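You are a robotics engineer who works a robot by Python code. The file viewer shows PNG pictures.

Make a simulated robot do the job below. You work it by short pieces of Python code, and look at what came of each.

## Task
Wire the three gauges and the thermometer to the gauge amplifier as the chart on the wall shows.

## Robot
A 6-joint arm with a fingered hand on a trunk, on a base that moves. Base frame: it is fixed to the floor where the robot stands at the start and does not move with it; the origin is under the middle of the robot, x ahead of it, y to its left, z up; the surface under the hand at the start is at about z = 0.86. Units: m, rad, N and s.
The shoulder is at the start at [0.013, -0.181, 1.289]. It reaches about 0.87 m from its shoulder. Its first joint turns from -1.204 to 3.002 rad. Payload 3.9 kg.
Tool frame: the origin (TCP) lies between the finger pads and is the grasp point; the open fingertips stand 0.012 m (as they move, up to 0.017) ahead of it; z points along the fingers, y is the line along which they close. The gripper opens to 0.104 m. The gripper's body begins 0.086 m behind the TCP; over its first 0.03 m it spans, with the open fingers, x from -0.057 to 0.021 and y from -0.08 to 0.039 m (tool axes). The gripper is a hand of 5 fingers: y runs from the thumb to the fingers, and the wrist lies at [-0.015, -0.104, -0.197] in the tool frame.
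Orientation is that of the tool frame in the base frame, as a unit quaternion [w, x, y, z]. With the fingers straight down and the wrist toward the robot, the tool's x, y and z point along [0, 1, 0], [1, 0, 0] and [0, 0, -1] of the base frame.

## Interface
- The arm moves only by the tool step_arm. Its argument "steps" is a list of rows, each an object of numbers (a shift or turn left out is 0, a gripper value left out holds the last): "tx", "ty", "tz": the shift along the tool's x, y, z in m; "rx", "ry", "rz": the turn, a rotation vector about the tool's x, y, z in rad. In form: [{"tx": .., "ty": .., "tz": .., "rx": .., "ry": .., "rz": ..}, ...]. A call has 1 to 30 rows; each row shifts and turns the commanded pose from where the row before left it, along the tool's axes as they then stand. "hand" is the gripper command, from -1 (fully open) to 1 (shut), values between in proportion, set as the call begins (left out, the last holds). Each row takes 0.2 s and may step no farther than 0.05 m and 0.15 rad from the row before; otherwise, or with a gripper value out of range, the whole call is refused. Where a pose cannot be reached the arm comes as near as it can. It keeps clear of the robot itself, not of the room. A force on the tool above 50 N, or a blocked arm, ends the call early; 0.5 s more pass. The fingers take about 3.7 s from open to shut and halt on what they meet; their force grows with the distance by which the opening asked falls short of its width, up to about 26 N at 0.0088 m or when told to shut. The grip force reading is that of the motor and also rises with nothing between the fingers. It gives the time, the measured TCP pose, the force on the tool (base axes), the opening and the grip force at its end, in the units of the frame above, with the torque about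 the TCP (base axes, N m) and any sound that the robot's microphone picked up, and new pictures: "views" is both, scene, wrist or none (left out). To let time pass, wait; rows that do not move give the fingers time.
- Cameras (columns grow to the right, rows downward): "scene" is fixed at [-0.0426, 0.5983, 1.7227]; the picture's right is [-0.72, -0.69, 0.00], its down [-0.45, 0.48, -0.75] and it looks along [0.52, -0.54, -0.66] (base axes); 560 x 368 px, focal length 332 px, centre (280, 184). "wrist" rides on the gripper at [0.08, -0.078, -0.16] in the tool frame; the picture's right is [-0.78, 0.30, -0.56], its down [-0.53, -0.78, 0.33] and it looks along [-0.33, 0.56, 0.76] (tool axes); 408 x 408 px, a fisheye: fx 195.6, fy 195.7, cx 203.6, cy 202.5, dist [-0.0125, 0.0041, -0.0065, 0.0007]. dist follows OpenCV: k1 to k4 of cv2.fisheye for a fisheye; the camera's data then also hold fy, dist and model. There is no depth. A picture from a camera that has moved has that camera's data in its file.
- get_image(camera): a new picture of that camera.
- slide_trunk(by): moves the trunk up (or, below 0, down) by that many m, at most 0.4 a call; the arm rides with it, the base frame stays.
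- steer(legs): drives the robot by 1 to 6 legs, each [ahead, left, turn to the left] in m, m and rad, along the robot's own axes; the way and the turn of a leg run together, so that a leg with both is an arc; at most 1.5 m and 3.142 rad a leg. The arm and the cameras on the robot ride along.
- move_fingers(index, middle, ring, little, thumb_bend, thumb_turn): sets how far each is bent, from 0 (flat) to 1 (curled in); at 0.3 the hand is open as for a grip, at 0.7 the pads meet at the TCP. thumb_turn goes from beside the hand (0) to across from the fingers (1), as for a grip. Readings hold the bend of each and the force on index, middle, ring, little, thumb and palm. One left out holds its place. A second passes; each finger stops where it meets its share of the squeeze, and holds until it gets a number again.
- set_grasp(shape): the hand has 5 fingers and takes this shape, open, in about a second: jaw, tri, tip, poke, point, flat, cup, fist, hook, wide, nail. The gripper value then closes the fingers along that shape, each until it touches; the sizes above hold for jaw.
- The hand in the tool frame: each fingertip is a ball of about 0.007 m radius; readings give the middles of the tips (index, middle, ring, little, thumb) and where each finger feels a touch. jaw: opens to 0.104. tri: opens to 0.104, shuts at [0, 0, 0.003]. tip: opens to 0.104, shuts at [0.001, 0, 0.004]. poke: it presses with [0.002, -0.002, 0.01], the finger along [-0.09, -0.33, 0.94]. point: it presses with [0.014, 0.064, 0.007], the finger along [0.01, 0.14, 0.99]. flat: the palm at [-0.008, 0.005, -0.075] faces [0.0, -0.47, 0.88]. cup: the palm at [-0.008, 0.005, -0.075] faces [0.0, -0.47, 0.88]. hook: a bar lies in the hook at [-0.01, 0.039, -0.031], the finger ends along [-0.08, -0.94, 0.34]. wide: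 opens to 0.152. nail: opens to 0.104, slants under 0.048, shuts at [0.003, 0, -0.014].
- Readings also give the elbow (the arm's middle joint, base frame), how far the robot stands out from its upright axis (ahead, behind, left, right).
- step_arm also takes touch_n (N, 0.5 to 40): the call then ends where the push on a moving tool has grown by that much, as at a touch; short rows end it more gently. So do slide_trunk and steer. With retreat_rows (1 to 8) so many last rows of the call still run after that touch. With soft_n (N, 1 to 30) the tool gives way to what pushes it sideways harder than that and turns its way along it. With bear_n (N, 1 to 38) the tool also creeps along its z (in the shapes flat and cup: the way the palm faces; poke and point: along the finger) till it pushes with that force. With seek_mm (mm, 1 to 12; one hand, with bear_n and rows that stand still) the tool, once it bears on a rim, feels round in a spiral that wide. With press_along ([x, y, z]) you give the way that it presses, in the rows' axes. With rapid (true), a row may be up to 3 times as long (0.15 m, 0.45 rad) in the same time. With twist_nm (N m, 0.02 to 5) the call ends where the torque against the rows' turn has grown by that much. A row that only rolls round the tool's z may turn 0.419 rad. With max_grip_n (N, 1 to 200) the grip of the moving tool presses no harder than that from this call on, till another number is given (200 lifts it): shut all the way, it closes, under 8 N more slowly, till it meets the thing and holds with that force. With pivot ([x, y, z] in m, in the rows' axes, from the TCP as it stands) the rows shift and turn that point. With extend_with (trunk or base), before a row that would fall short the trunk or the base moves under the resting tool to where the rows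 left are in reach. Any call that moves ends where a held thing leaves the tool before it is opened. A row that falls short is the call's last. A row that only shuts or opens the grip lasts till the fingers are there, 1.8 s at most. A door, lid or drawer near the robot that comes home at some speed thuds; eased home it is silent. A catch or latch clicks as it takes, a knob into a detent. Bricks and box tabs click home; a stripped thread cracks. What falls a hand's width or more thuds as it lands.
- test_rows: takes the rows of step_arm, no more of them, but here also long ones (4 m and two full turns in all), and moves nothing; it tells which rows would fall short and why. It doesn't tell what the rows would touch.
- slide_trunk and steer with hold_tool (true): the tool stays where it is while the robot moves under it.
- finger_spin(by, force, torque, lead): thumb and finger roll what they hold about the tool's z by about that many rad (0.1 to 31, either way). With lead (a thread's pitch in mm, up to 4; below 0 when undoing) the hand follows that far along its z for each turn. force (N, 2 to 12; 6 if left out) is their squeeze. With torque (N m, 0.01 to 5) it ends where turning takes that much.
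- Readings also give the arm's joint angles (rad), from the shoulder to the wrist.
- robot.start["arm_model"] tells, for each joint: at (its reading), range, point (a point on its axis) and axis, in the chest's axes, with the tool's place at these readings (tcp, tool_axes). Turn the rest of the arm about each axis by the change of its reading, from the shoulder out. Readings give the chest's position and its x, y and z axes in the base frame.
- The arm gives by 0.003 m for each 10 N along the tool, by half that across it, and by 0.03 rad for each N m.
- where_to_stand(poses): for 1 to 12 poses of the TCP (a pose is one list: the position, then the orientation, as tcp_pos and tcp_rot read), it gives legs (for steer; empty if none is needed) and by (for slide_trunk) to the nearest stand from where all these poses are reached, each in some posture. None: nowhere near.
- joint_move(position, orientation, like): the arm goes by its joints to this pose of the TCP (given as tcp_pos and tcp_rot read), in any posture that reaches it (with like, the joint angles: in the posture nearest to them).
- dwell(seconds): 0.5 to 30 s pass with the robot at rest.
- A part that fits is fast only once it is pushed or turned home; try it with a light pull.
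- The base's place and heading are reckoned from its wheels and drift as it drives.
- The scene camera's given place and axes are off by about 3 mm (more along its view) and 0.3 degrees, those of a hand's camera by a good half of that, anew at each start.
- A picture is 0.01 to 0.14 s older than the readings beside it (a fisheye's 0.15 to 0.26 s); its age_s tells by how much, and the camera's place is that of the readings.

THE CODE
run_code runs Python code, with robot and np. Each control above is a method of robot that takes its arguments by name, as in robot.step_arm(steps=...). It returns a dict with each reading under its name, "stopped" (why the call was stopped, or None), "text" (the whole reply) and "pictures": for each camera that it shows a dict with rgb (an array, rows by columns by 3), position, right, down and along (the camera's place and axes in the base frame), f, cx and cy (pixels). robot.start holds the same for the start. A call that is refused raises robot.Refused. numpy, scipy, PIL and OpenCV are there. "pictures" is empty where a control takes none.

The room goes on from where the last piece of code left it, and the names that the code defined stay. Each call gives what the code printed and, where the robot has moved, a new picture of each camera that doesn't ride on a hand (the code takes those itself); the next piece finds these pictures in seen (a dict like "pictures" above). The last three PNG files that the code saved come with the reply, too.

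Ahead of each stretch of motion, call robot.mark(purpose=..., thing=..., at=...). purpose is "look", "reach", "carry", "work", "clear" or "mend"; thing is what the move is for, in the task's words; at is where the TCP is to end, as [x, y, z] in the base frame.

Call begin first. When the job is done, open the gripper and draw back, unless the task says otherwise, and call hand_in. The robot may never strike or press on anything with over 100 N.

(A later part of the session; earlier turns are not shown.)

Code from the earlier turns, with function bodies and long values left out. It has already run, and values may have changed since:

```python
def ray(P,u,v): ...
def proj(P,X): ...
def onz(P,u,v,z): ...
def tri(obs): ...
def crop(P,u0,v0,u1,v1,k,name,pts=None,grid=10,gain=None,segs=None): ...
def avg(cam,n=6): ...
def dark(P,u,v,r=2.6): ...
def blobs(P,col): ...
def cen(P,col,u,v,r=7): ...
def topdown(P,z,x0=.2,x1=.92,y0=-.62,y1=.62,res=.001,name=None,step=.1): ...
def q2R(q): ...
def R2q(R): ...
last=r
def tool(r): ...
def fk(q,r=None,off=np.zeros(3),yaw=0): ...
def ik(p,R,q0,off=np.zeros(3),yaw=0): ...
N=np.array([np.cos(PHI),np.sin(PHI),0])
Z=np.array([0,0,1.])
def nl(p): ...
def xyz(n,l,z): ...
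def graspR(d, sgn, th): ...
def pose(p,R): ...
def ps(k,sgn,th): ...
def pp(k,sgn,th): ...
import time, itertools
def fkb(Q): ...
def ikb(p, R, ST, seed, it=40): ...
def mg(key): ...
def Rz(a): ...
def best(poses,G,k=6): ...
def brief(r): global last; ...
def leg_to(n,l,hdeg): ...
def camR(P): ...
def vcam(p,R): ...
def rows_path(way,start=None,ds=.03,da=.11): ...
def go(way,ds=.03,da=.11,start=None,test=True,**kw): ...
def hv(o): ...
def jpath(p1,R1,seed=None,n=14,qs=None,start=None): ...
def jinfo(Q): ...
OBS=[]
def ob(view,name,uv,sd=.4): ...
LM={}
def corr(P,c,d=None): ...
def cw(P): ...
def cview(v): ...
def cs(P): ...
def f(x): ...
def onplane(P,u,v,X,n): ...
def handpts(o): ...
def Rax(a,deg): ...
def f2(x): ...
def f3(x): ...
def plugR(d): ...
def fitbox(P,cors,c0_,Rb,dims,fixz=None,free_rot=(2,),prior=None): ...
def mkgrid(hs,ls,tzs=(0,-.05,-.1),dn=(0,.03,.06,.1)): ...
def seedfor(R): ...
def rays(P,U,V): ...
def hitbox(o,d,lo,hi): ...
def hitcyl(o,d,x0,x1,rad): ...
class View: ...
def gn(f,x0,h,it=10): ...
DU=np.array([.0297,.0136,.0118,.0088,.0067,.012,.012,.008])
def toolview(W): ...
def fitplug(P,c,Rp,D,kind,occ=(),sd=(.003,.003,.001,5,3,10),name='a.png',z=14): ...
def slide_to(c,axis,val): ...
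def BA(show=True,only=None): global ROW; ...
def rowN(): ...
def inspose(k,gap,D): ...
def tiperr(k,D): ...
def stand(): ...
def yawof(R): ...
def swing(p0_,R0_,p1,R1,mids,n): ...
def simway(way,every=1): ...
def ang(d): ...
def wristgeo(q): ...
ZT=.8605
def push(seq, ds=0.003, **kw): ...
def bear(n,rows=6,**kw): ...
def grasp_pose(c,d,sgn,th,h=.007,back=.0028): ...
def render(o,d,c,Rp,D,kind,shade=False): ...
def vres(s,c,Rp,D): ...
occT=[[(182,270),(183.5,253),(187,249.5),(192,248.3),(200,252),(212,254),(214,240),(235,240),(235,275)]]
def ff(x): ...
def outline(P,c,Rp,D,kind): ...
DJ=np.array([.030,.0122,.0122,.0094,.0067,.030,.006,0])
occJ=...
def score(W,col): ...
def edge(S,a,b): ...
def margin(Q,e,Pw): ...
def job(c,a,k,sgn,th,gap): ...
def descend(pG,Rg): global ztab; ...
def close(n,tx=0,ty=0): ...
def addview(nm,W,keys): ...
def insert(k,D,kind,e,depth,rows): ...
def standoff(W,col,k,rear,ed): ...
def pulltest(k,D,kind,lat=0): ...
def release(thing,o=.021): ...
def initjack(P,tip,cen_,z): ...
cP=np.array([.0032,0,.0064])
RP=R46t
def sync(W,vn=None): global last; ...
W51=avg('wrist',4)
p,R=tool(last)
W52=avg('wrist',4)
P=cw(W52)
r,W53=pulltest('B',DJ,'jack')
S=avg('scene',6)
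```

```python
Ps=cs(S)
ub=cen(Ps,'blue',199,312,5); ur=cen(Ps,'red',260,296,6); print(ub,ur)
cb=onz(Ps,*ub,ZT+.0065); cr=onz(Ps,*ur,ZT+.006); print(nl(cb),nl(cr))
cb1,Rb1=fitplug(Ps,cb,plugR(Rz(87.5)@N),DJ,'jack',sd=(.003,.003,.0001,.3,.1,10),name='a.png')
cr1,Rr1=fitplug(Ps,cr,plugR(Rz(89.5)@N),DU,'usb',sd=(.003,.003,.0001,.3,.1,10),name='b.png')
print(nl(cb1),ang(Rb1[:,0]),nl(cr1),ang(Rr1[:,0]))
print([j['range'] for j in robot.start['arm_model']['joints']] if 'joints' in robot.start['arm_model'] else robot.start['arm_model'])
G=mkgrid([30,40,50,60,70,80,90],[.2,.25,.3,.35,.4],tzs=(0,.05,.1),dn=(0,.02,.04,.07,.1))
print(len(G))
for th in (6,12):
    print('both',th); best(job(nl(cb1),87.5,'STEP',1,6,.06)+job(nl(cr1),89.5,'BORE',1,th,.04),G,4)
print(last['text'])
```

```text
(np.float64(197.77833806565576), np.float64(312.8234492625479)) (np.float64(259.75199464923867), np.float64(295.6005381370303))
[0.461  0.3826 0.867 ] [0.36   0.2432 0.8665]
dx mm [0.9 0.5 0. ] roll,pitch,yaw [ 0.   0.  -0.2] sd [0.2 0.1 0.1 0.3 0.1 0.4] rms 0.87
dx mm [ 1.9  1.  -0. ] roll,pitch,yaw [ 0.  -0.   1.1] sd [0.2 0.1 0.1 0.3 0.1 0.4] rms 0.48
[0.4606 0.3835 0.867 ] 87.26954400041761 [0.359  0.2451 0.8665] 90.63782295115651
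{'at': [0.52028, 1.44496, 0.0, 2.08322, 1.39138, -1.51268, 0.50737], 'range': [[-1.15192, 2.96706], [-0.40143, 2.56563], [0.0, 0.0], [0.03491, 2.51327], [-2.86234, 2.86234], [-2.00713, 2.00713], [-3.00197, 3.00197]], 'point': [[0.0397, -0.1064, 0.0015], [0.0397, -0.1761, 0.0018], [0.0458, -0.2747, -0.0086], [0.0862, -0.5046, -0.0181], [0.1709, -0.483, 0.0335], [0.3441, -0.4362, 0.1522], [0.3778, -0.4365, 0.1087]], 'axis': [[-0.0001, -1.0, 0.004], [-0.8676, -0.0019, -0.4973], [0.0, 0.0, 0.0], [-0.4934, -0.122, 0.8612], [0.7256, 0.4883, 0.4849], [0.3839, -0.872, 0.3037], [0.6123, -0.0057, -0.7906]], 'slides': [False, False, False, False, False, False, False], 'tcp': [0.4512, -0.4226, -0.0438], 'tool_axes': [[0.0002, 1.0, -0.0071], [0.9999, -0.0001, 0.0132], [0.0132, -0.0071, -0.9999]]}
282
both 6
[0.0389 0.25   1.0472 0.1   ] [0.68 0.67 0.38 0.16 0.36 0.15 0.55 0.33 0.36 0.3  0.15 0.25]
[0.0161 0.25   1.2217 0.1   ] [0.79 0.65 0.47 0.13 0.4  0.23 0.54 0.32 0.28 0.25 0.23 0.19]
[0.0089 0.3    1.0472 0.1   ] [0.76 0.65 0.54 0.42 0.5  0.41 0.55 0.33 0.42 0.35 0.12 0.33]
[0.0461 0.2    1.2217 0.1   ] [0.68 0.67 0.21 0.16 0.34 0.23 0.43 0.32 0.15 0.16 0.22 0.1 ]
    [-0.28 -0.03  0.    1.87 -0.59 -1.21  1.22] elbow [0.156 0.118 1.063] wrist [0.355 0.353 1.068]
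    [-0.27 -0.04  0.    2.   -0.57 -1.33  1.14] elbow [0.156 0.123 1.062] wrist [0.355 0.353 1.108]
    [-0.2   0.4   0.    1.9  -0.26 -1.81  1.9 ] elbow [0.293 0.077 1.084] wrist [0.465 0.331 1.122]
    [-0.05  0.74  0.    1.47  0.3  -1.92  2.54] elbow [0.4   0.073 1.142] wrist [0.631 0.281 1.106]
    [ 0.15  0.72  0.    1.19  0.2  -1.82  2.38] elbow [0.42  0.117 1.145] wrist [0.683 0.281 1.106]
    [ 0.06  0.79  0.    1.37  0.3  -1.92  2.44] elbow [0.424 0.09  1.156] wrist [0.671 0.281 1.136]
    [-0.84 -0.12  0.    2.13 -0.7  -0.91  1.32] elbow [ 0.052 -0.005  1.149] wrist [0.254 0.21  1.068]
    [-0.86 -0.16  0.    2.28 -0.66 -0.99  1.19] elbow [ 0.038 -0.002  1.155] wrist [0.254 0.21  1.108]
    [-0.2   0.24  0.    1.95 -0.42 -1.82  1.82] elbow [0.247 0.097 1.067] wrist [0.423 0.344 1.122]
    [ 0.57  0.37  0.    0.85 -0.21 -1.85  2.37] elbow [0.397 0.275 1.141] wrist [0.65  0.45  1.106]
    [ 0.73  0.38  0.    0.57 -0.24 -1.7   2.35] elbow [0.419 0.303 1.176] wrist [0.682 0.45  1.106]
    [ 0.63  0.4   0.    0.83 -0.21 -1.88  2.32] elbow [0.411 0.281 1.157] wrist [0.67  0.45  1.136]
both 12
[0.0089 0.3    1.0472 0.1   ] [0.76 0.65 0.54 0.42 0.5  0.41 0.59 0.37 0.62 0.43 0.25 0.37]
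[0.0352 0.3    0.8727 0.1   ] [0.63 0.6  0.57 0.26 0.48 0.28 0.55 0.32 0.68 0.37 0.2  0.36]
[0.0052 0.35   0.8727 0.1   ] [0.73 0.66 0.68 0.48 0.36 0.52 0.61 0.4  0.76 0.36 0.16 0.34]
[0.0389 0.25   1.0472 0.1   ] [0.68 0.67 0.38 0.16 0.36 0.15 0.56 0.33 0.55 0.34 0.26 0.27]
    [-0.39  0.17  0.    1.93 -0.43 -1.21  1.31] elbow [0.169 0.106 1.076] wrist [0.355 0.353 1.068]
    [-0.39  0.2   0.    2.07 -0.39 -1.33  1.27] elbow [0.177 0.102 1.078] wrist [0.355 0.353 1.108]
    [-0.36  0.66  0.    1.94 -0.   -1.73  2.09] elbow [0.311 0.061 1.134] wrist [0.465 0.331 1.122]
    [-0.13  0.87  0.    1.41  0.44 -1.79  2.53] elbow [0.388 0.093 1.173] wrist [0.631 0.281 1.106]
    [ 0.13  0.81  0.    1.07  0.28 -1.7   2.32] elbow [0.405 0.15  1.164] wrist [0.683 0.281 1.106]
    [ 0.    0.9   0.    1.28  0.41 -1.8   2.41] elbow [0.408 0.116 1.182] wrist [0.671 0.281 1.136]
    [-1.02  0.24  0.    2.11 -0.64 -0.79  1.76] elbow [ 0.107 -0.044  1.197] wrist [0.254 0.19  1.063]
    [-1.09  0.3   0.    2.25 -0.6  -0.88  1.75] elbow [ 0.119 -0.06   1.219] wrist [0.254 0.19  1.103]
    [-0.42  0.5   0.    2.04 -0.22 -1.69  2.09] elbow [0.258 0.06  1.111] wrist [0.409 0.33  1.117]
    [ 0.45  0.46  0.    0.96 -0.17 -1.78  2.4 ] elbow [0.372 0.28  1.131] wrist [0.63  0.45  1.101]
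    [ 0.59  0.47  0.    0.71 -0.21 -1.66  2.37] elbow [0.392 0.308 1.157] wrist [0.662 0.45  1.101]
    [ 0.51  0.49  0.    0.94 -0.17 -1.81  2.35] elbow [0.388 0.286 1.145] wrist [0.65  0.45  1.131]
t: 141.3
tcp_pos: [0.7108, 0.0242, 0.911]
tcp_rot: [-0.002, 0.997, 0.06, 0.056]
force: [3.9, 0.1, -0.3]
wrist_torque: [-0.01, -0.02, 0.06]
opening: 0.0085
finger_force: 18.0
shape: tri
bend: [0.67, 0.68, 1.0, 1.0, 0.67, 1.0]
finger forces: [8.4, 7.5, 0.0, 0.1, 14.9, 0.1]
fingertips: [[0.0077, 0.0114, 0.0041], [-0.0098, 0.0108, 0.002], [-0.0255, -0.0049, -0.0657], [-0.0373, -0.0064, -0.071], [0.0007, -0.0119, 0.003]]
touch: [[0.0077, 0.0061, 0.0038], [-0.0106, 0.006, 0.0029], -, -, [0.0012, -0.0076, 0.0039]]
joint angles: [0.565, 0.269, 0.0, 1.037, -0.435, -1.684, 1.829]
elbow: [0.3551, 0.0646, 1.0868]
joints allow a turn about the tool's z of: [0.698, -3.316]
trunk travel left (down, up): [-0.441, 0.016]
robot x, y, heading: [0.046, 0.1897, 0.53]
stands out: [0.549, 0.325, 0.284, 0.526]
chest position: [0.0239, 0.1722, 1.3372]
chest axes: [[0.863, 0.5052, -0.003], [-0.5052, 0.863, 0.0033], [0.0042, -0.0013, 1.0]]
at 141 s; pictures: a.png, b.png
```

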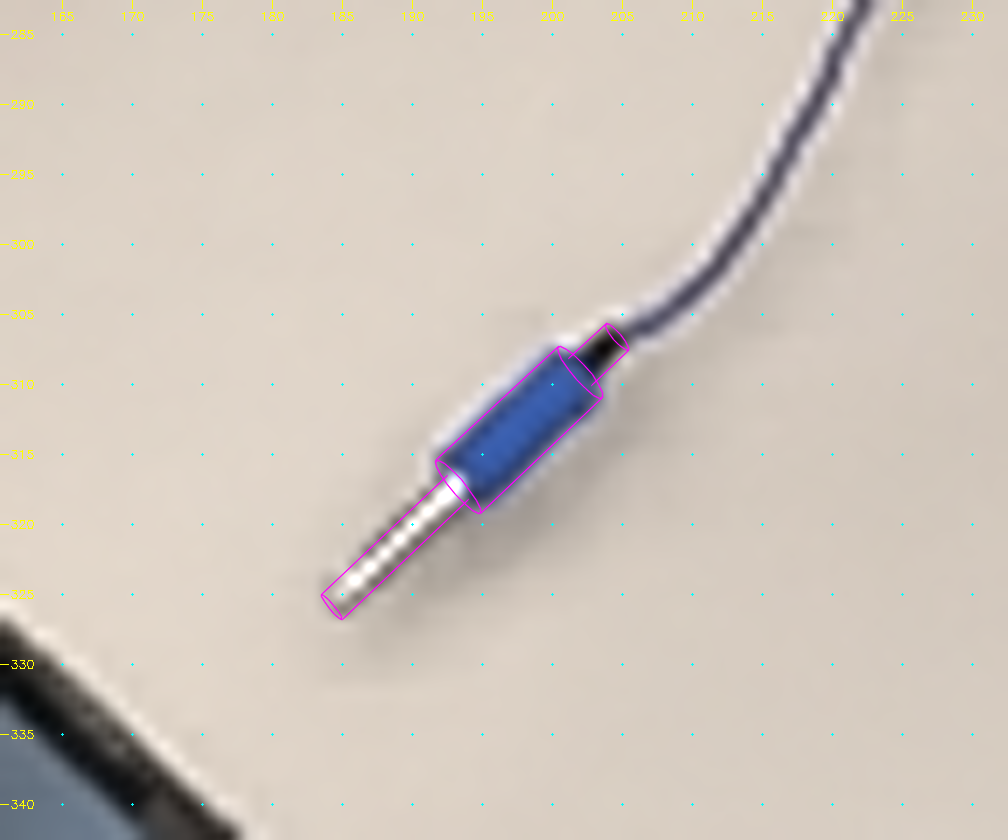

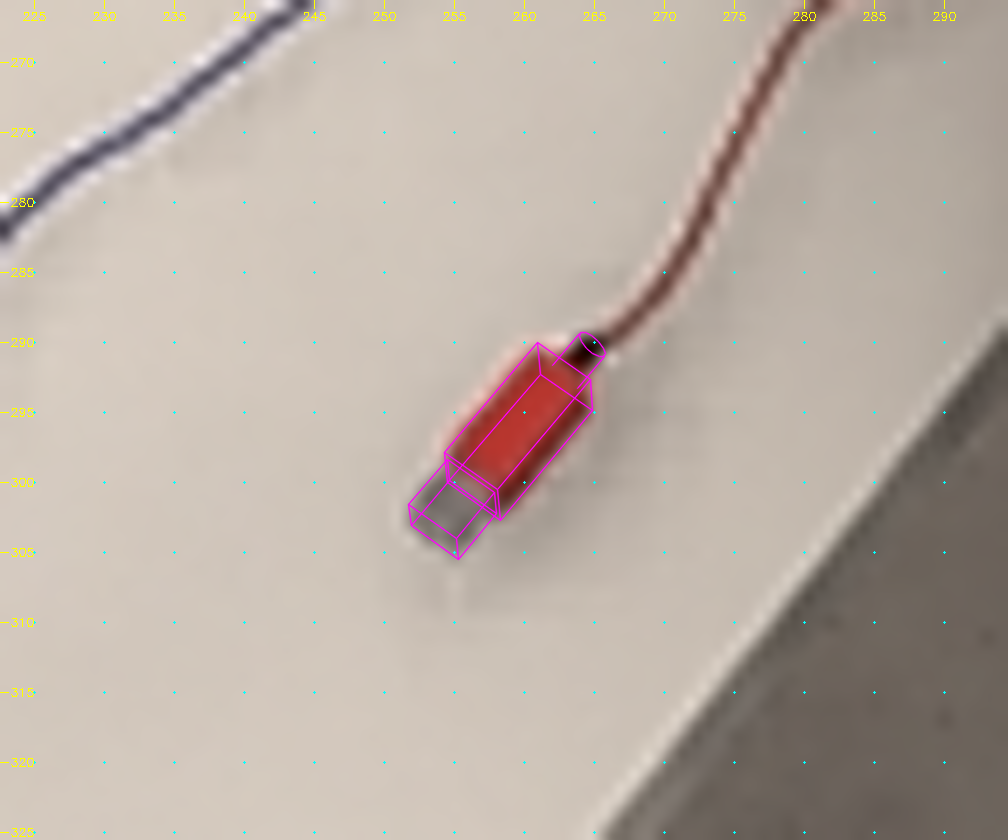

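```python
print(stand())
G=mkgrid([45,50,55,60,65,70],[.25,.275,.3,.325,.35],tzs=(stand()[3],),dn=(0,.01,.02,.03,.04,.05,.07))
print(len(G))
for th in (10,12):
    print('both',th); best(job(nl(cb1),87.3,'STEP',1,8,.06)+job(nl(cr1),90.6,'BORE',1,th,.04),G,6)
```

```text
[0.0672 0.1833 0.4166 0.0497]
82
both 10
[0.0048 0.35   0.7854 0.0497] [0.38 0.37 0.48 0.26 0.45 0.32 0.31 0.12 0.46 0.37 0.18 0.34]
[0.0052 0.325  0.8727 0.0497] [0.39 0.38 0.4  0.18 0.46 0.22 0.3  0.09 0.41 0.33 0.22 0.3 ]
[0.0248 0.35   0.7854 0.0497] [0.39 0.38 0.45 0.17 0.44 0.21 0.28 0.08 0.43 0.29 0.31 0.26]
[0.0048 0.325  0.7854 0.0497] [0.35 0.34 0.47 0.23 0.43 0.3  0.29 0.08 0.39 0.31 0.08 0.27]
[0.0066 0.3    0.9599 0.0497] [0.4  0.39 0.32 0.14 0.37 0.15 0.29 0.08 0.31 0.23 0.26 0.21]
[0.0052 0.3    0.8727 0.0497] [0.36 0.35 0.37 0.14 0.44 0.19 0.28 0.07 0.41 0.34 0.13 0.3 ]
    [-0.28  0.07  0.    2.06 -0.35 -1.25  0.94] elbow [0.108 0.168 1.013] wrist [0.354 0.346 1.066]
    [-0.25  0.08  0.    2.17 -0.33 -1.39  0.89] elbow [0.117 0.173 1.012] wrist [0.354 0.346 1.106]
    [-0.11  0.47  0.    1.96 -0.19 -1.76  1.68] elbow [0.242 0.121 1.042] wrist [0.461 0.326 1.121]
    [ 0.23  0.64  0.    1.33  0.01 -1.87  2.16] elbow [0.341 0.153 1.085] wrist [0.624 0.281 1.105]
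    [ 0.46  0.61  0.    0.99 -0.1  -1.71  2.05] elbow [0.376 0.202 1.106] wrist [0.676 0.281 1.105]
    [ 0.4   0.65  0.    1.17 -0.04 -1.84  2.06] elbow [0.371 0.181 1.105] wrist [0.664 0.281 1.135]
    [-1.    0.43  0.    2.29 -0.41 -0.88  1.46] elbow [ 0.069 -0.035  1.153] wrist [0.255 0.195 1.065]
    [-1.1   0.62  0.    2.42 -0.41 -0.98  1.63] elbow [ 0.114 -0.065  1.192] wrist [0.255 0.195 1.105]
    [-0.18  0.35  0.    2.06 -0.32 -1.75  1.63] elbow [0.199 0.132 1.026] wrist [0.414 0.334 1.119]
    [ 0.66  0.27  0.    0.88 -0.41 -1.79  2.18] elbow [0.356 0.321 1.102] wrist [0.637 0.45  1.103]
    [ 0.81  0.29  0.    0.61 -0.43 -1.65  2.19] elbow [0.382 0.341 1.138] wrist [0.669 0.45  1.103]
    [ 0.74  0.3   0.    0.83 -0.42 -1.8   2.14] elbow [0.373 0.329 1.122] wrist [0.657 0.45  1.133]
both 12
[0.0048 0.35   0.7854 0.0497] [0.38 0.37 0.48 0.26 0.45 0.32 0.33 0.14 0.47 0.4  0.22 0.37]
[0.0052 0.325  0.8727 0.0497] [0.39 0.38 0.4  0.18 0.46 0.22 0.31 0.11 0.47 0.34 0.26 0.31]
[0.0248 0.35   0.7854 0.0497] [0.39 0.38 0.45 0.17 0.44 0.21 0.3  0.1  0.44 0.32 0.34 0.28]
[0.0048 0.325  0.7854 0.0497] [0.35 0.34 0.47 0.23 0.43 0.3  0.3  0.09 0.39 0.34 0.13 0.3 ]
[0.0066 0.3    0.9599 0.0497] [0.4  0.39 0.32 0.14 0.37 0.15 0.3  0.09 0.38 0.25 0.3  0.22]
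[0.0052 0.3    0.8727 0.0497] [0.36 0.35 0.37 0.14 0.44 0.19 0.29 0.08 0.42 0.36 0.17 0.33]
    [-0.28  0.07  0.    2.06 -0.35 -1.25  0.94] elbow [0.108 0.168 1.013] wrist [0.354 0.346 1.066]
    [-0.25  0.08  0.    2.17 -0.33 -1.39  0.89] elbow [0.117 0.173 1.012] wrist [0.354 0.346 1.106]
    [-0.11  0.47  0.    1.96 -0.19 -1.76  1.68] elbow [0.242 0.121 1.042] wrist [0.461 0.326 1.121]
    [ 0.23  0.64  0.    1.33  0.01 -1.87  2.16] elbow [0.341 0.153 1.085] wrist [0.624 0.281 1.105]
    [ 0.46  0.61  0.    0.99 -0.1  -1.71  2.05] elbow [0.376 0.202 1.106] wrist [0.676 0.281 1.105]
    [ 0.4   0.65  0.    1.17 -0.04 -1.84  2.06] elbow [0.371 0.181 1.105] wrist [0.664 0.281 1.135]
    [-1.03  0.47  0.    2.28 -0.42 -0.83  1.54] elbow [ 0.078 -0.043  1.163] wrist [0.255 0.188 1.063]
    [-1.15  0.71  0.    2.4  -0.46 -0.94  1.78] elbow [ 0.136 -0.075  1.211] wrist [0.255 0.188 1.103]
    [-0.2   0.35  0.    2.08 -0.32 -1.71  1.67] elbow [0.195 0.125 1.028] wrist [0.409 0.329 1.117]
    [ 0.64  0.27  0.    0.92 -0.42 -1.78  2.2 ] elbow [0.351 0.318 1.096] wrist [0.63  0.45  1.101]
    [ 0.78  0.29  0.    0.67 -0.44 -1.66  2.21] elbow [0.377 0.336 1.129] wrist [0.662 0.45  1.101]
    [ 0.71  0.29  0.    0.87 -0.43 -1.79  2.16] elbow [0.368 0.325 1.115] wrist [0.65  0.45  1.131]
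at 141 s; pictures: none, as the robot has not moved
```

```python
ST5=np.array([.003,.335,np.radians(49)])
dB=Rb1[:,0]*[1,1,0]; dB/=np.linalg.norm(dB)
pG,Rg=grasp_pose(cb1,dB,1,8)
def before(p,R,ST):
    s=stand(); dh=np.degrees(s[2]-ST[2]); return xyz(s[0],s[1],0)+Rz(dh)@(p-xyz(ST[0],ST[1],0)),Rz(dh)@R
pH=pG+.048*Z
p1,R1=before(pH,Rg,ST5); print(nl(p1),ang(R1[:,0]),leg_to(ST5[0],ST5[1],49))
pc,Rc=tool(last); pl=pc+xyz(-.008,0,.024)
way=[(pl,Rc,.012)]+swing(pl,Rc,p1,R1,[pl+xyz(-.03,0,.03),p1+xyz(.06,-.02,.03)],9)
simway(way); t=go(way,ds=.05,da=.15,test='only')
```

```text
[0.5005 0.0298 0.9204] 62.13630714235124 [0.038783823591053264, 0.1614780935733729, 0.4386577348568529]
0 [ 0.701 -0.056  0.935] [ 0.55  0.29  0.    1.15 -0.41 -1.76  1.79] [0.] sv [-0.106] elb [0.36 0.01 1.08] wr [0.66 0.05 1.13] cam [0.76 0.02 1.1 ]
1 [ 0.688 -0.054  0.943] [ 0.46  0.3   0.    1.31 -0.39 -1.77  1.68] [0.] sv [-0.118] elb [0.34 0.   1.07] wr [0.64 0.05 1.14] cam [0.74 0.03 1.11]
2 [ 0.67  -0.048  0.949] [ 0.37  0.31  0.    1.48 -0.37 -1.77  1.59] [0.] sv [-0.125] elb [ 0.32 -0.01  1.05] wr [0.61 0.04 1.14] cam [0.71 0.04 1.12]
3 [ 0.649 -0.039  0.951] [ 0.28  0.31  0.    1.63 -0.36 -1.77  1.5 ] [0.] sv [-0.124] elb [ 0.29 -0.02  1.04] wr [0.58 0.05 1.15] cam [0.68 0.06 1.12]
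4 [ 0.625 -0.027  0.951] [ 0.18  0.3   0.    1.77 -0.35 -1.75  1.42] [0.] sv [-0.117] elb [ 0.26 -0.03  1.03] wr [0.54 0.05 1.14] cam [0.64 0.07 1.12]
5 [ 0.599 -0.014  0.949] [ 0.08  0.27  0.    1.89 -0.34 -1.72  1.34] [0.] sv [-0.109] elb [ 0.23 -0.04  1.02] wr [0.51 0.05 1.14] cam [0.6  0.08 1.12]
6 [ 0.572 -0.001  0.944] [-0.01  0.24  0.    2.   -0.35 -1.67  1.26] [0.] sv [-0.102] elb [ 0.2  -0.04  1.02] wr [0.47 0.05 1.14] cam [0.57 0.1  1.11]
7 [0.547 0.011 0.938] [-0.1   0.2   0.    2.09 -0.35 -1.6   1.17] [0.] sv [-0.096] elb [ 0.17 -0.04  1.01] wr [0.44 0.05 1.13] cam [0.53 0.11 1.11]
8 [0.522 0.022 0.93 ] [-0.19  0.17  0.    2.16 -0.34 -1.52  1.08] [0.] sv [-0.091] elb [ 0.14 -0.04  1.01] wr [0.41 0.05 1.12] cam [0.49 0.11 1.1 ]
9 [0.5  0.03 0.92] [-0.28  0.15  0.    2.21 -0.32 -1.43  0.99] [0.] sv [-0.088] elb [ 0.11 -0.05  1.02] wr [0.39 0.04 1.11] cam [0.46 0.12 1.09]
12 rows; every row is in reach
fingertips at the last pose, as now bent (base frame): [[0.506, 0.091, 0.918], [0.5, 0.074, 0.916], [0.476, 0.058, 0.981], [0.47, 0.046, 0.986], [0.482, 0.093, 0.918]]
at 141 s; pictures: scene
```

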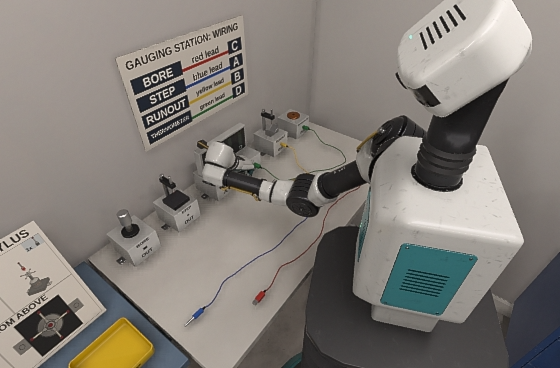

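```python
pl,Rc=release('yellow plug in socket B',.022)
robot.mark(purpose='reach',thing='left plug of the blue lead',at=pG.tolist())
way=[(pl,Rc,.012)]+swing(pl,Rc,p1,R1,[pl+xyz(-.03,0,.03),p1+xyz(.06,-.02,.03)],9)
r=go(way,ds=.05,da=.15,test=False)
assert r['stopped'] is None
W54=avg('wrist',4)
r=brief(robot.steer(legs=[leg_to(ST5[0],ST5[1],49)])); print(stand(),np.degrees(stand()[2]))
time.sleep(.8); W55=avg('wrist',8); crop(W55,0,0,408,408,2.5 if False else 3,'a.png'); crop(W54,0,0,408,408,3,'b.png')
```

```text
t 142.6 stop None nl [ 0.7084 -0.0568  0.9108] F(nlz) [-0.3  0.5 -0.1] T [0.   0.01 0.01] open 0.0218 ff 0.2 [0.0, 0.0, 0.0, 0.0, 0.0, 0.1] idx [0.0085, 0.0187, 0.0042] th [-0.0004, -0.0195, 0.0032] q [0.565, 0.269, 0.0, 1.035, -0.433, -1.688, 1.831]
    mean force : [0.96, 0.12, -0.03]
    joints allow a turn about the tool's z of : [0.698, -3.316]
t 146.2 stop None nl [0.4989 0.0299 0.921 ] F(nlz) [ 0.   0.1 -0.2] T [0.02 0.01 0.01] open 0.0219 ff 0.0 [0.0, 0.0, 0.1, 0.1, 0.0, 0.0] idx [0.0085, 0.0187, 0.0042] th [-0.0004, -0.0195, 0.0032] q [-0.283, 0.122, 0.0, 2.206, -0.333, -1.436, 0.974]
    joints allow a turn about the tool's z of : [0.349, -1.571]
t 148.4 stop None nl [0.4582 0.3844 0.9216] F(nlz) [-0.1  1.4  0.2] T [-0.01 -0.02  0.01] open 0.0219 ff 0.0 [0.1, 0.0, 0.0, 0.0, 0.1, 0.1] idx [0.0085, 0.0187, 0.0042] th [-0.0004, -0.0195, 0.0032] q [-0.281, 0.12, 0.0, 2.206, -0.333, -1.438, 0.972]
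[-0.001   0.3362  0.8626  0.0517] 49.420680804768345
at 148 s; pictures: scene, a.png, b.png
```

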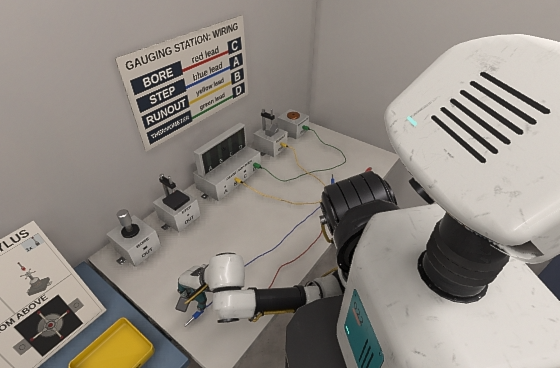

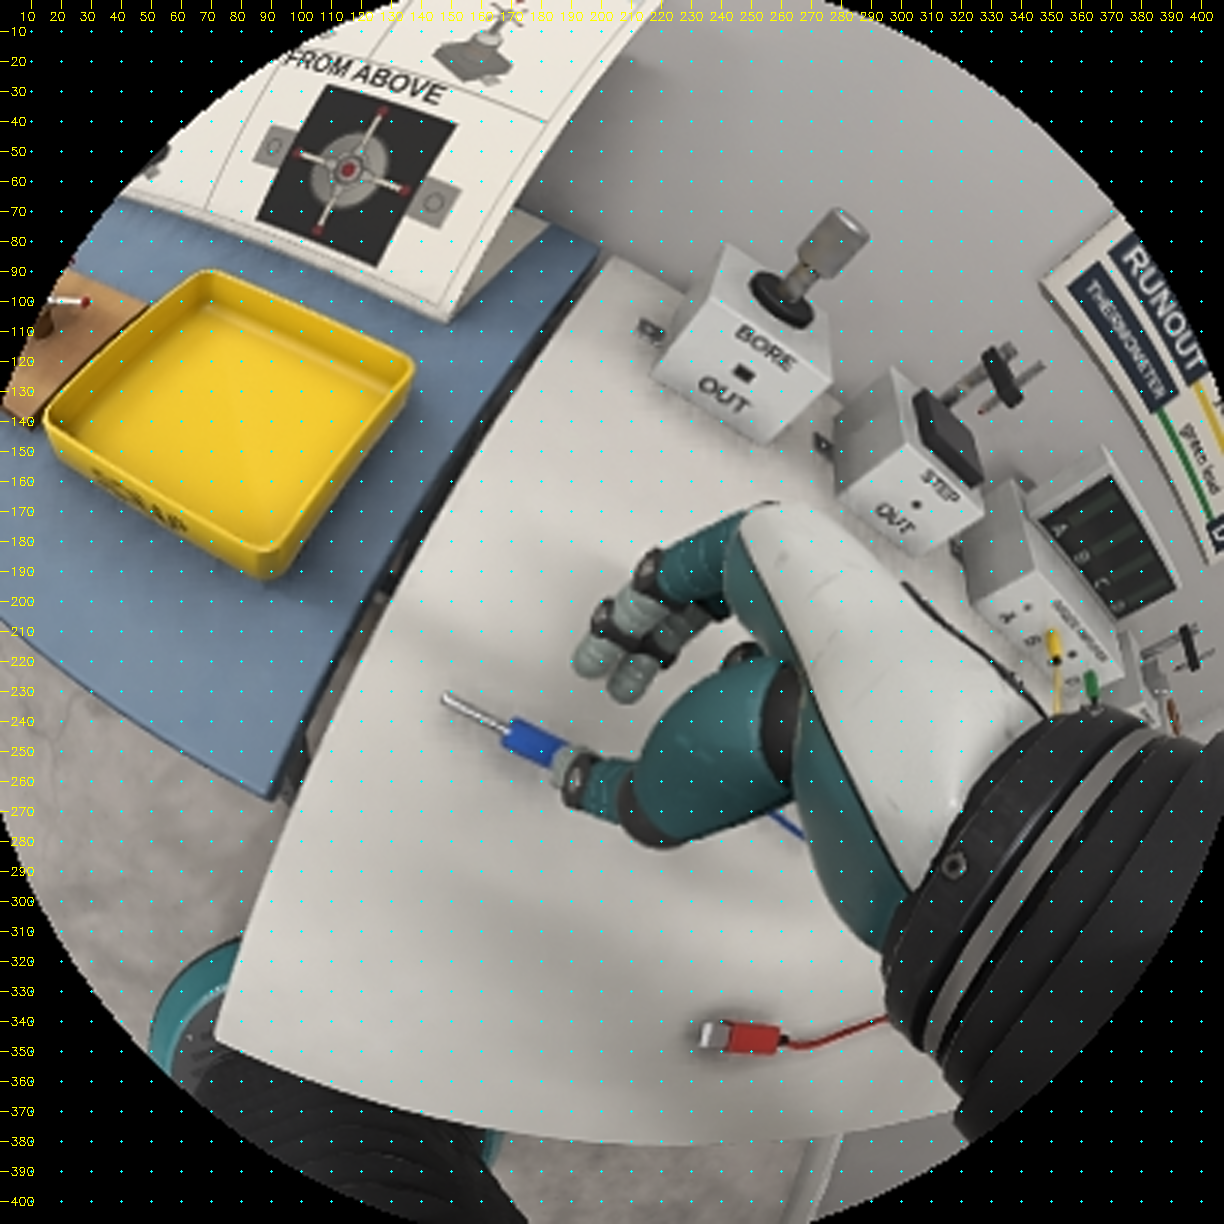

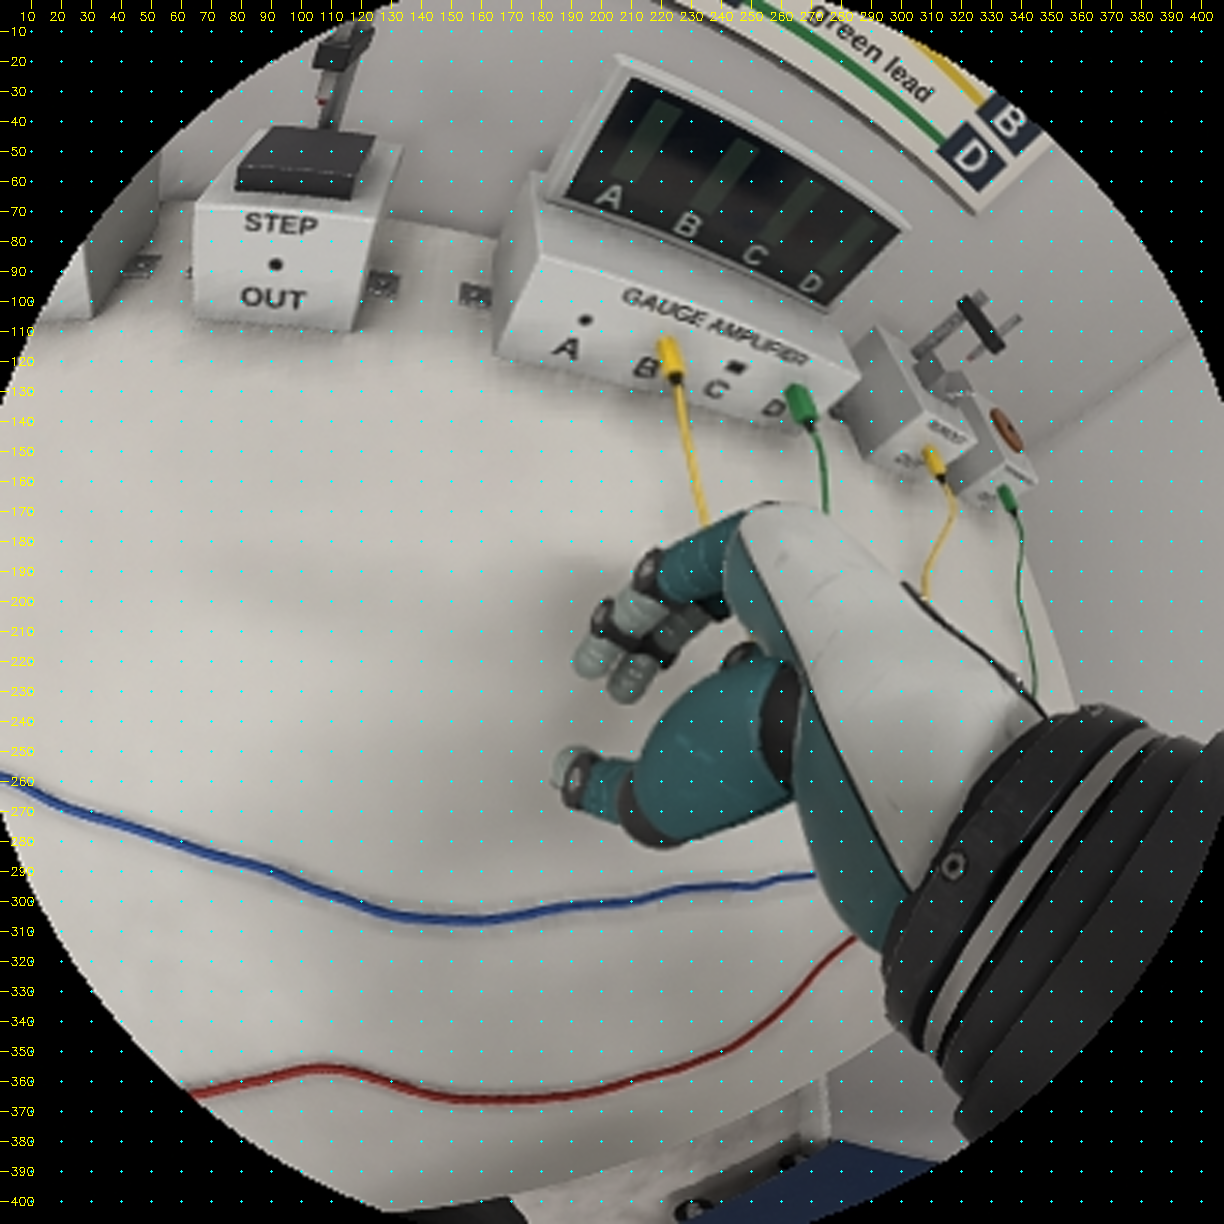

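```python
addview('W54',W54,[('STEP',(91.5,87.8)),('A',(194.7,106)),('C',(245,122))])
CUR=5
addview('W55',W55,[('BORE',(247.3,124)),('STEP',(305,167.6)),('A',(342,202)),('C',(357,217.6))])
for k in ('stpTR','stpBR'):
    print(k,[(o[0]) for o in OBS if o[1]==k])
BA(only=['A','C','STEP','BORE'])
P=cw(W55); sync(W55)
c_,R_=initjack(P,(147.5,231.5),(178,247.5),ZT+.0065); print(nl(c_),ang(R_[:,0]))
cb2,Rb2=fitplug(P,c_,R_,DJ,'jack',occT,sd=(.003,.003,.0001,.3,.1,10),name='a.png'); print(nl(cb2),ang(Rb2[:,0]))
c_,R_=initjack(P,(233,344.7),(250.3,345.4),ZT+.006)
cr2,Rr2=fitplug(P,c_,R_,DU,'usb',(),sd=(.003,.003,.0001,.3,.1,10),name='b.png'); print(nl(cr2),ang(Rr2[:,0]))
Ps=cs(S); cb3,Rb3=fitplug(Ps,onz(Ps,*ub,ZT+.0065),Rb1,DJ,'jack',sd=(.003,.003,.0001,.3,.1,10),name='c.png'); print('scene',nl(cb3),ang(Rb3[:,0]))
```

```text
W54 STEP [91.46 87.77] vs [91.51 86.88]
W54 A [194.67 106.27] vs [195.87 106.24]
W54 C [244.89 122.06] vs [246.19 122.62]
W55 BORE [247.41 124.11] vs [249.17 125.47]
W55 STEP [305.01 167.75] vs [305.71 169.1 ]
W55 A [342.06 202.09] vs [342.45 203.71]
W55 C [356.93 217.68] vs [357.17 219.5 ]
stpTR ['W33', 'S', 'W34']
stpBR ['W33']
W0 {'thBL': (-0.8, 1.5)}
W7 {'RUN': (-0.0, -0.5), 'D': (-0.0, 0.9)}
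W10 {'runBL': (-1.3, 1.6)}
W16 {'thTL': (1.8, -1.0)}
W28 {'runBR': (-2.1, -2.0)}
W33 {'stpTR': (-0.6, 1.6)}
mount [ 0.0017  0.0005 -0.0011 -0.0025  0.0019 -0.0017] [0.0004 0.0004 0.0005 0.0013 0.001  0.0012] row 0.61 [0.7292 0.9058] table z 0.8634
A [0.7295 0.0018 0.9058] [1.3 1.2 0.6]
C [ 0.7304 -0.1082  0.9059] [1.5 1.3 0.6]
STEP [0.7272 0.1799 0.9057] [1.4 1.1 0.6]
BORE [0.7254 0.3494 0.9055] [1.7 0.9 0.7]
sync by [ 0.0003 -0.0011  0.0012]
[0.4591 0.3861 0.867 ] 87.3290546301592
dx mm [-2.1  0.3 -0. ] roll,pitch,yaw [-0.   0.   0.6] sd [0.1 0.1 0.1 0.3 0.1 0.2] rms 0.68
[0.4588 0.384  0.867 ] 87.95981103933158
dx mm [ 2.2  0.5 -0.1] roll,pitch,yaw [ 0.2 -0.1 -2.3] sd [0.1 0.1 0.1 0.3 0.1 0.2] rms 0.72
[0.3575 0.2428 0.8664] 90.95350685640082
dx mm [ 0.9  0.4 -0.1] roll,pitch,yaw [-0.  -0.   0.6] sd [0.2 0.1 0.1 0.3 0.1 0.4] rms 0.87
scene [0.4603 0.3856 0.8669] 87.87033215841741
at 148 s; pictures: a.png, b.png, c.png
```

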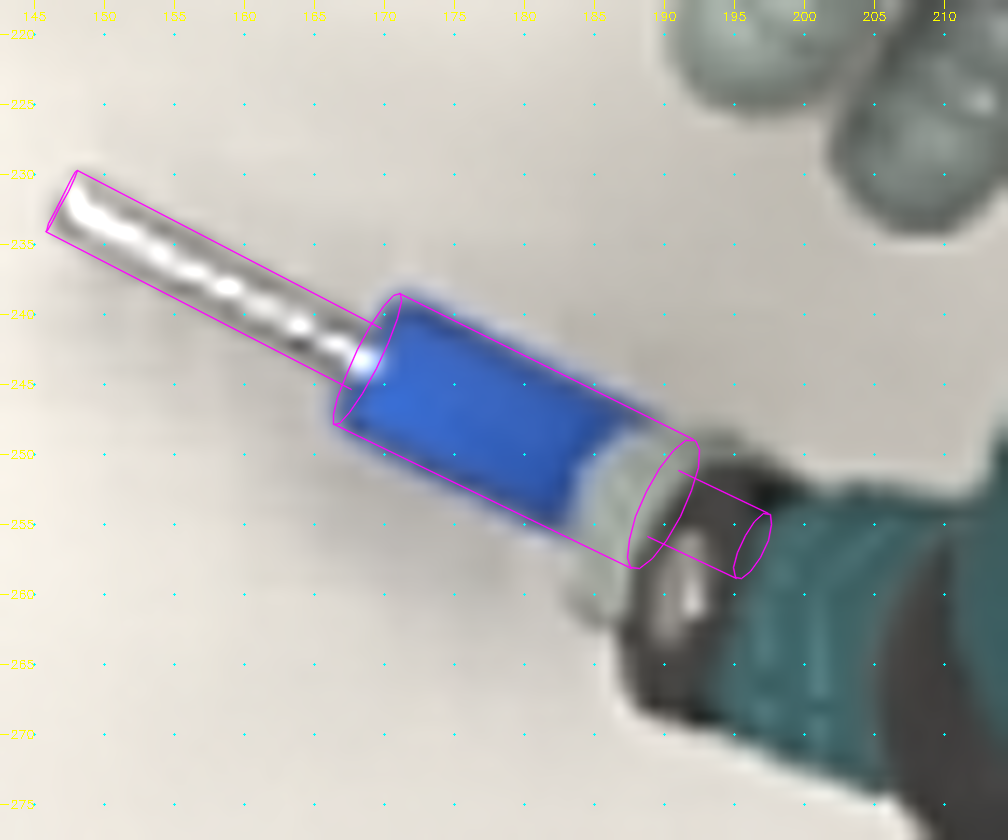

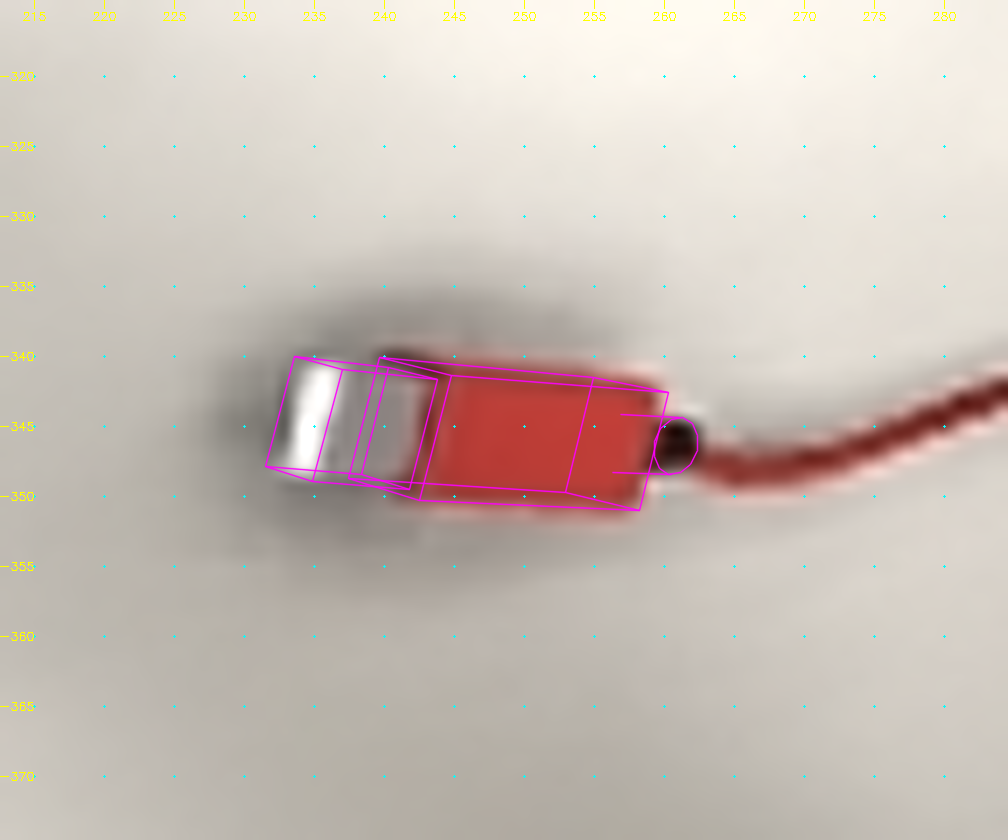

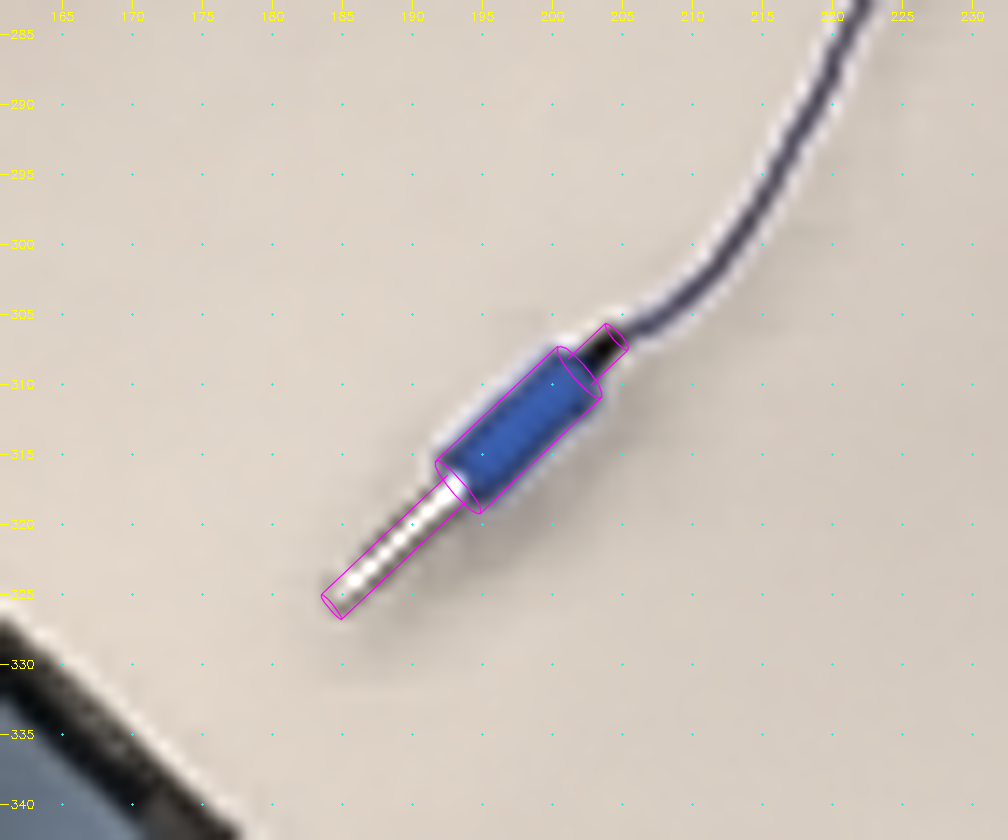

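```python
dB=Rb2[:,0]*[1,1,0]; dB/=np.linalg.norm(dB)
pG,Rg=grasp_pose(cb2,dB,1,8,back=.003)
robot.mark(purpose='reach',thing='left plug of the blue lead',at=pG.tolist())
r=descend(pG,Rg)
time.sleep(.5); W56=avg('wrist',6); P=cw(W56); sync(W56)
cb4,Rb4=fitplug(P,cb2,Rb2,DJ,'jack',occT,sd=(.003,.003,.0001,.3,.1,10),name='a.png'); p,R=tool(last)
print('in tool',R.T@(cb4-p),R.T@Rb4[:,0],nl(cb4),ang(Rb4[:,0]))
```

```text
t 151.8 stop stopped in row 14: the force on the tool changed by as much as was asked; the commanded pose now lies on the row's line, as far along as the tool got nl [0.4588 0.3797 0.8734] F(nlz) [0.4 0.6 1.1] T [-0.02 -0.06  0.01] open 0.022 ff 0.0 [0.0, 1.8, 0.0, 0.0, 0.0, 0.0] idx [0.0085, 0.0187, 0.0042] th [-0.0004, -0.0195, 0.0032] q [-0.326, 0.113, 0.0, 2.073, -0.358, -1.271, 1.035]
    touch : [None, [-0.0135, 0.0156, 0.0123], None, None, None]
    joints allow a turn about the tool's z of : [0.349, -3.142]
    stopped in row 14 : the force on the tool changed by as much as was asked; the commanded pose now lies on the row's line, as far along as the tool got
[array([0.4779, 0.3879, 0.8704]), array([0.4766, 0.3696, 0.8689]), array([0.4394, 0.3806, 0.8702])]
sync by [0.0001 0.0002 0.0018]
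dx mm [-1.  -0.9 -0. ] roll,pitch,yaw [-0.   0.   0.5] sd [0.1 0.1 0.1 0.3 0.1 0.2] rms 0.55
in tool [0.0018 0.0006 0.0086] [ 0.9901 -0.0092  0.1402] [0.4596 0.3829 0.8669] 88.46303320099926
at 152 s; pictures: scene, a.png
```

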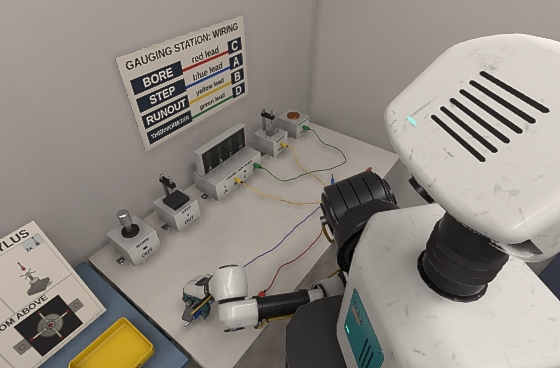

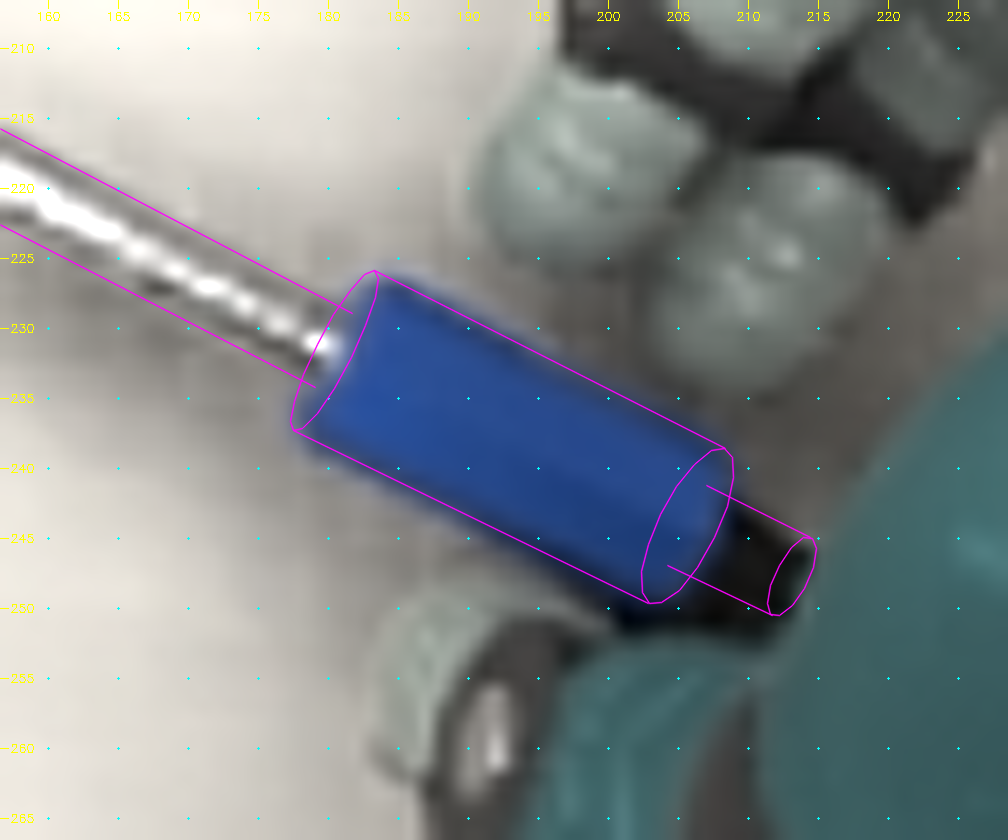

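```python
r=brief(robot.step_arm(steps=[{'tz':.0014},{},{},{}],hand=1,max_grip_n=10))
if r['finger forces'][4]<7: r=brief(robot.step_arm(steps=[{}]*2))
print(r['fingertips'])
time.sleep(.5); W57=avg('wrist',6); P=cw(W57); sync(W57); p,R=tool(last)
cb5,Rb5=fitplug(P,cb4,Rb4,DJ,'jack',occJ,sd=(.003,.003,.0001,.3,.1,10),name='a.png')
print('in tool',R.T@(cb5-p),R.T@Rb5[:,0],nl(cb5),ang(Rb5[:,0])); print(RP[:,0])
```

```text
t 153.1 stop None nl [0.4587 0.3815 0.8731] F(nlz) [ 0.2 -0.6  1.9] T [-0.01 -0.01  0.01] open 0.0088 ff 10.7 [5.6, 5.2, 0.0, 0.0, 9.8, 0.0] idx [0.0092, 0.0114, 0.0039] th [0.0001, -0.0117, 0.0029] q [-0.325, 0.11, 0.0, 2.07, -0.36, -1.271, 1.033]
    mean force : [0.4, -0.29, 2.35]
    touch : [[0.0089, 0.0067, 0.0043], [-0.0103, 0.0072, 0.0047], None, None, [-0.001, -0.0059, 0.0034]]
    joints allow a turn about the tool's z of : [0.349, -3.142]
[[0.0092, 0.0114, 0.0039], [-0.0089, 0.0117, 0.0037], [-0.0249, -0.007, -0.0597], [-0.0358, -0.0074, -0.0653], [0.0001, -0.0117, 0.0029]]
sync by [0.0002 0.0003 0.0011]
dx mm [ 1.7 -0.5 -0. ] roll,pitch,yaw [ 0.  -0.  -0.6] sd [0.1 0.1 0.1 0.3 0.1 0.2] rms 0.69
in tool [0.0018 0.0011 0.0076] [0.9901 0.0008 0.1403] [0.4602 0.3846 0.8669] 87.84460803498922
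[0.9943 0.001  0.1069]
at 153 s; pictures: scene, a.png
```

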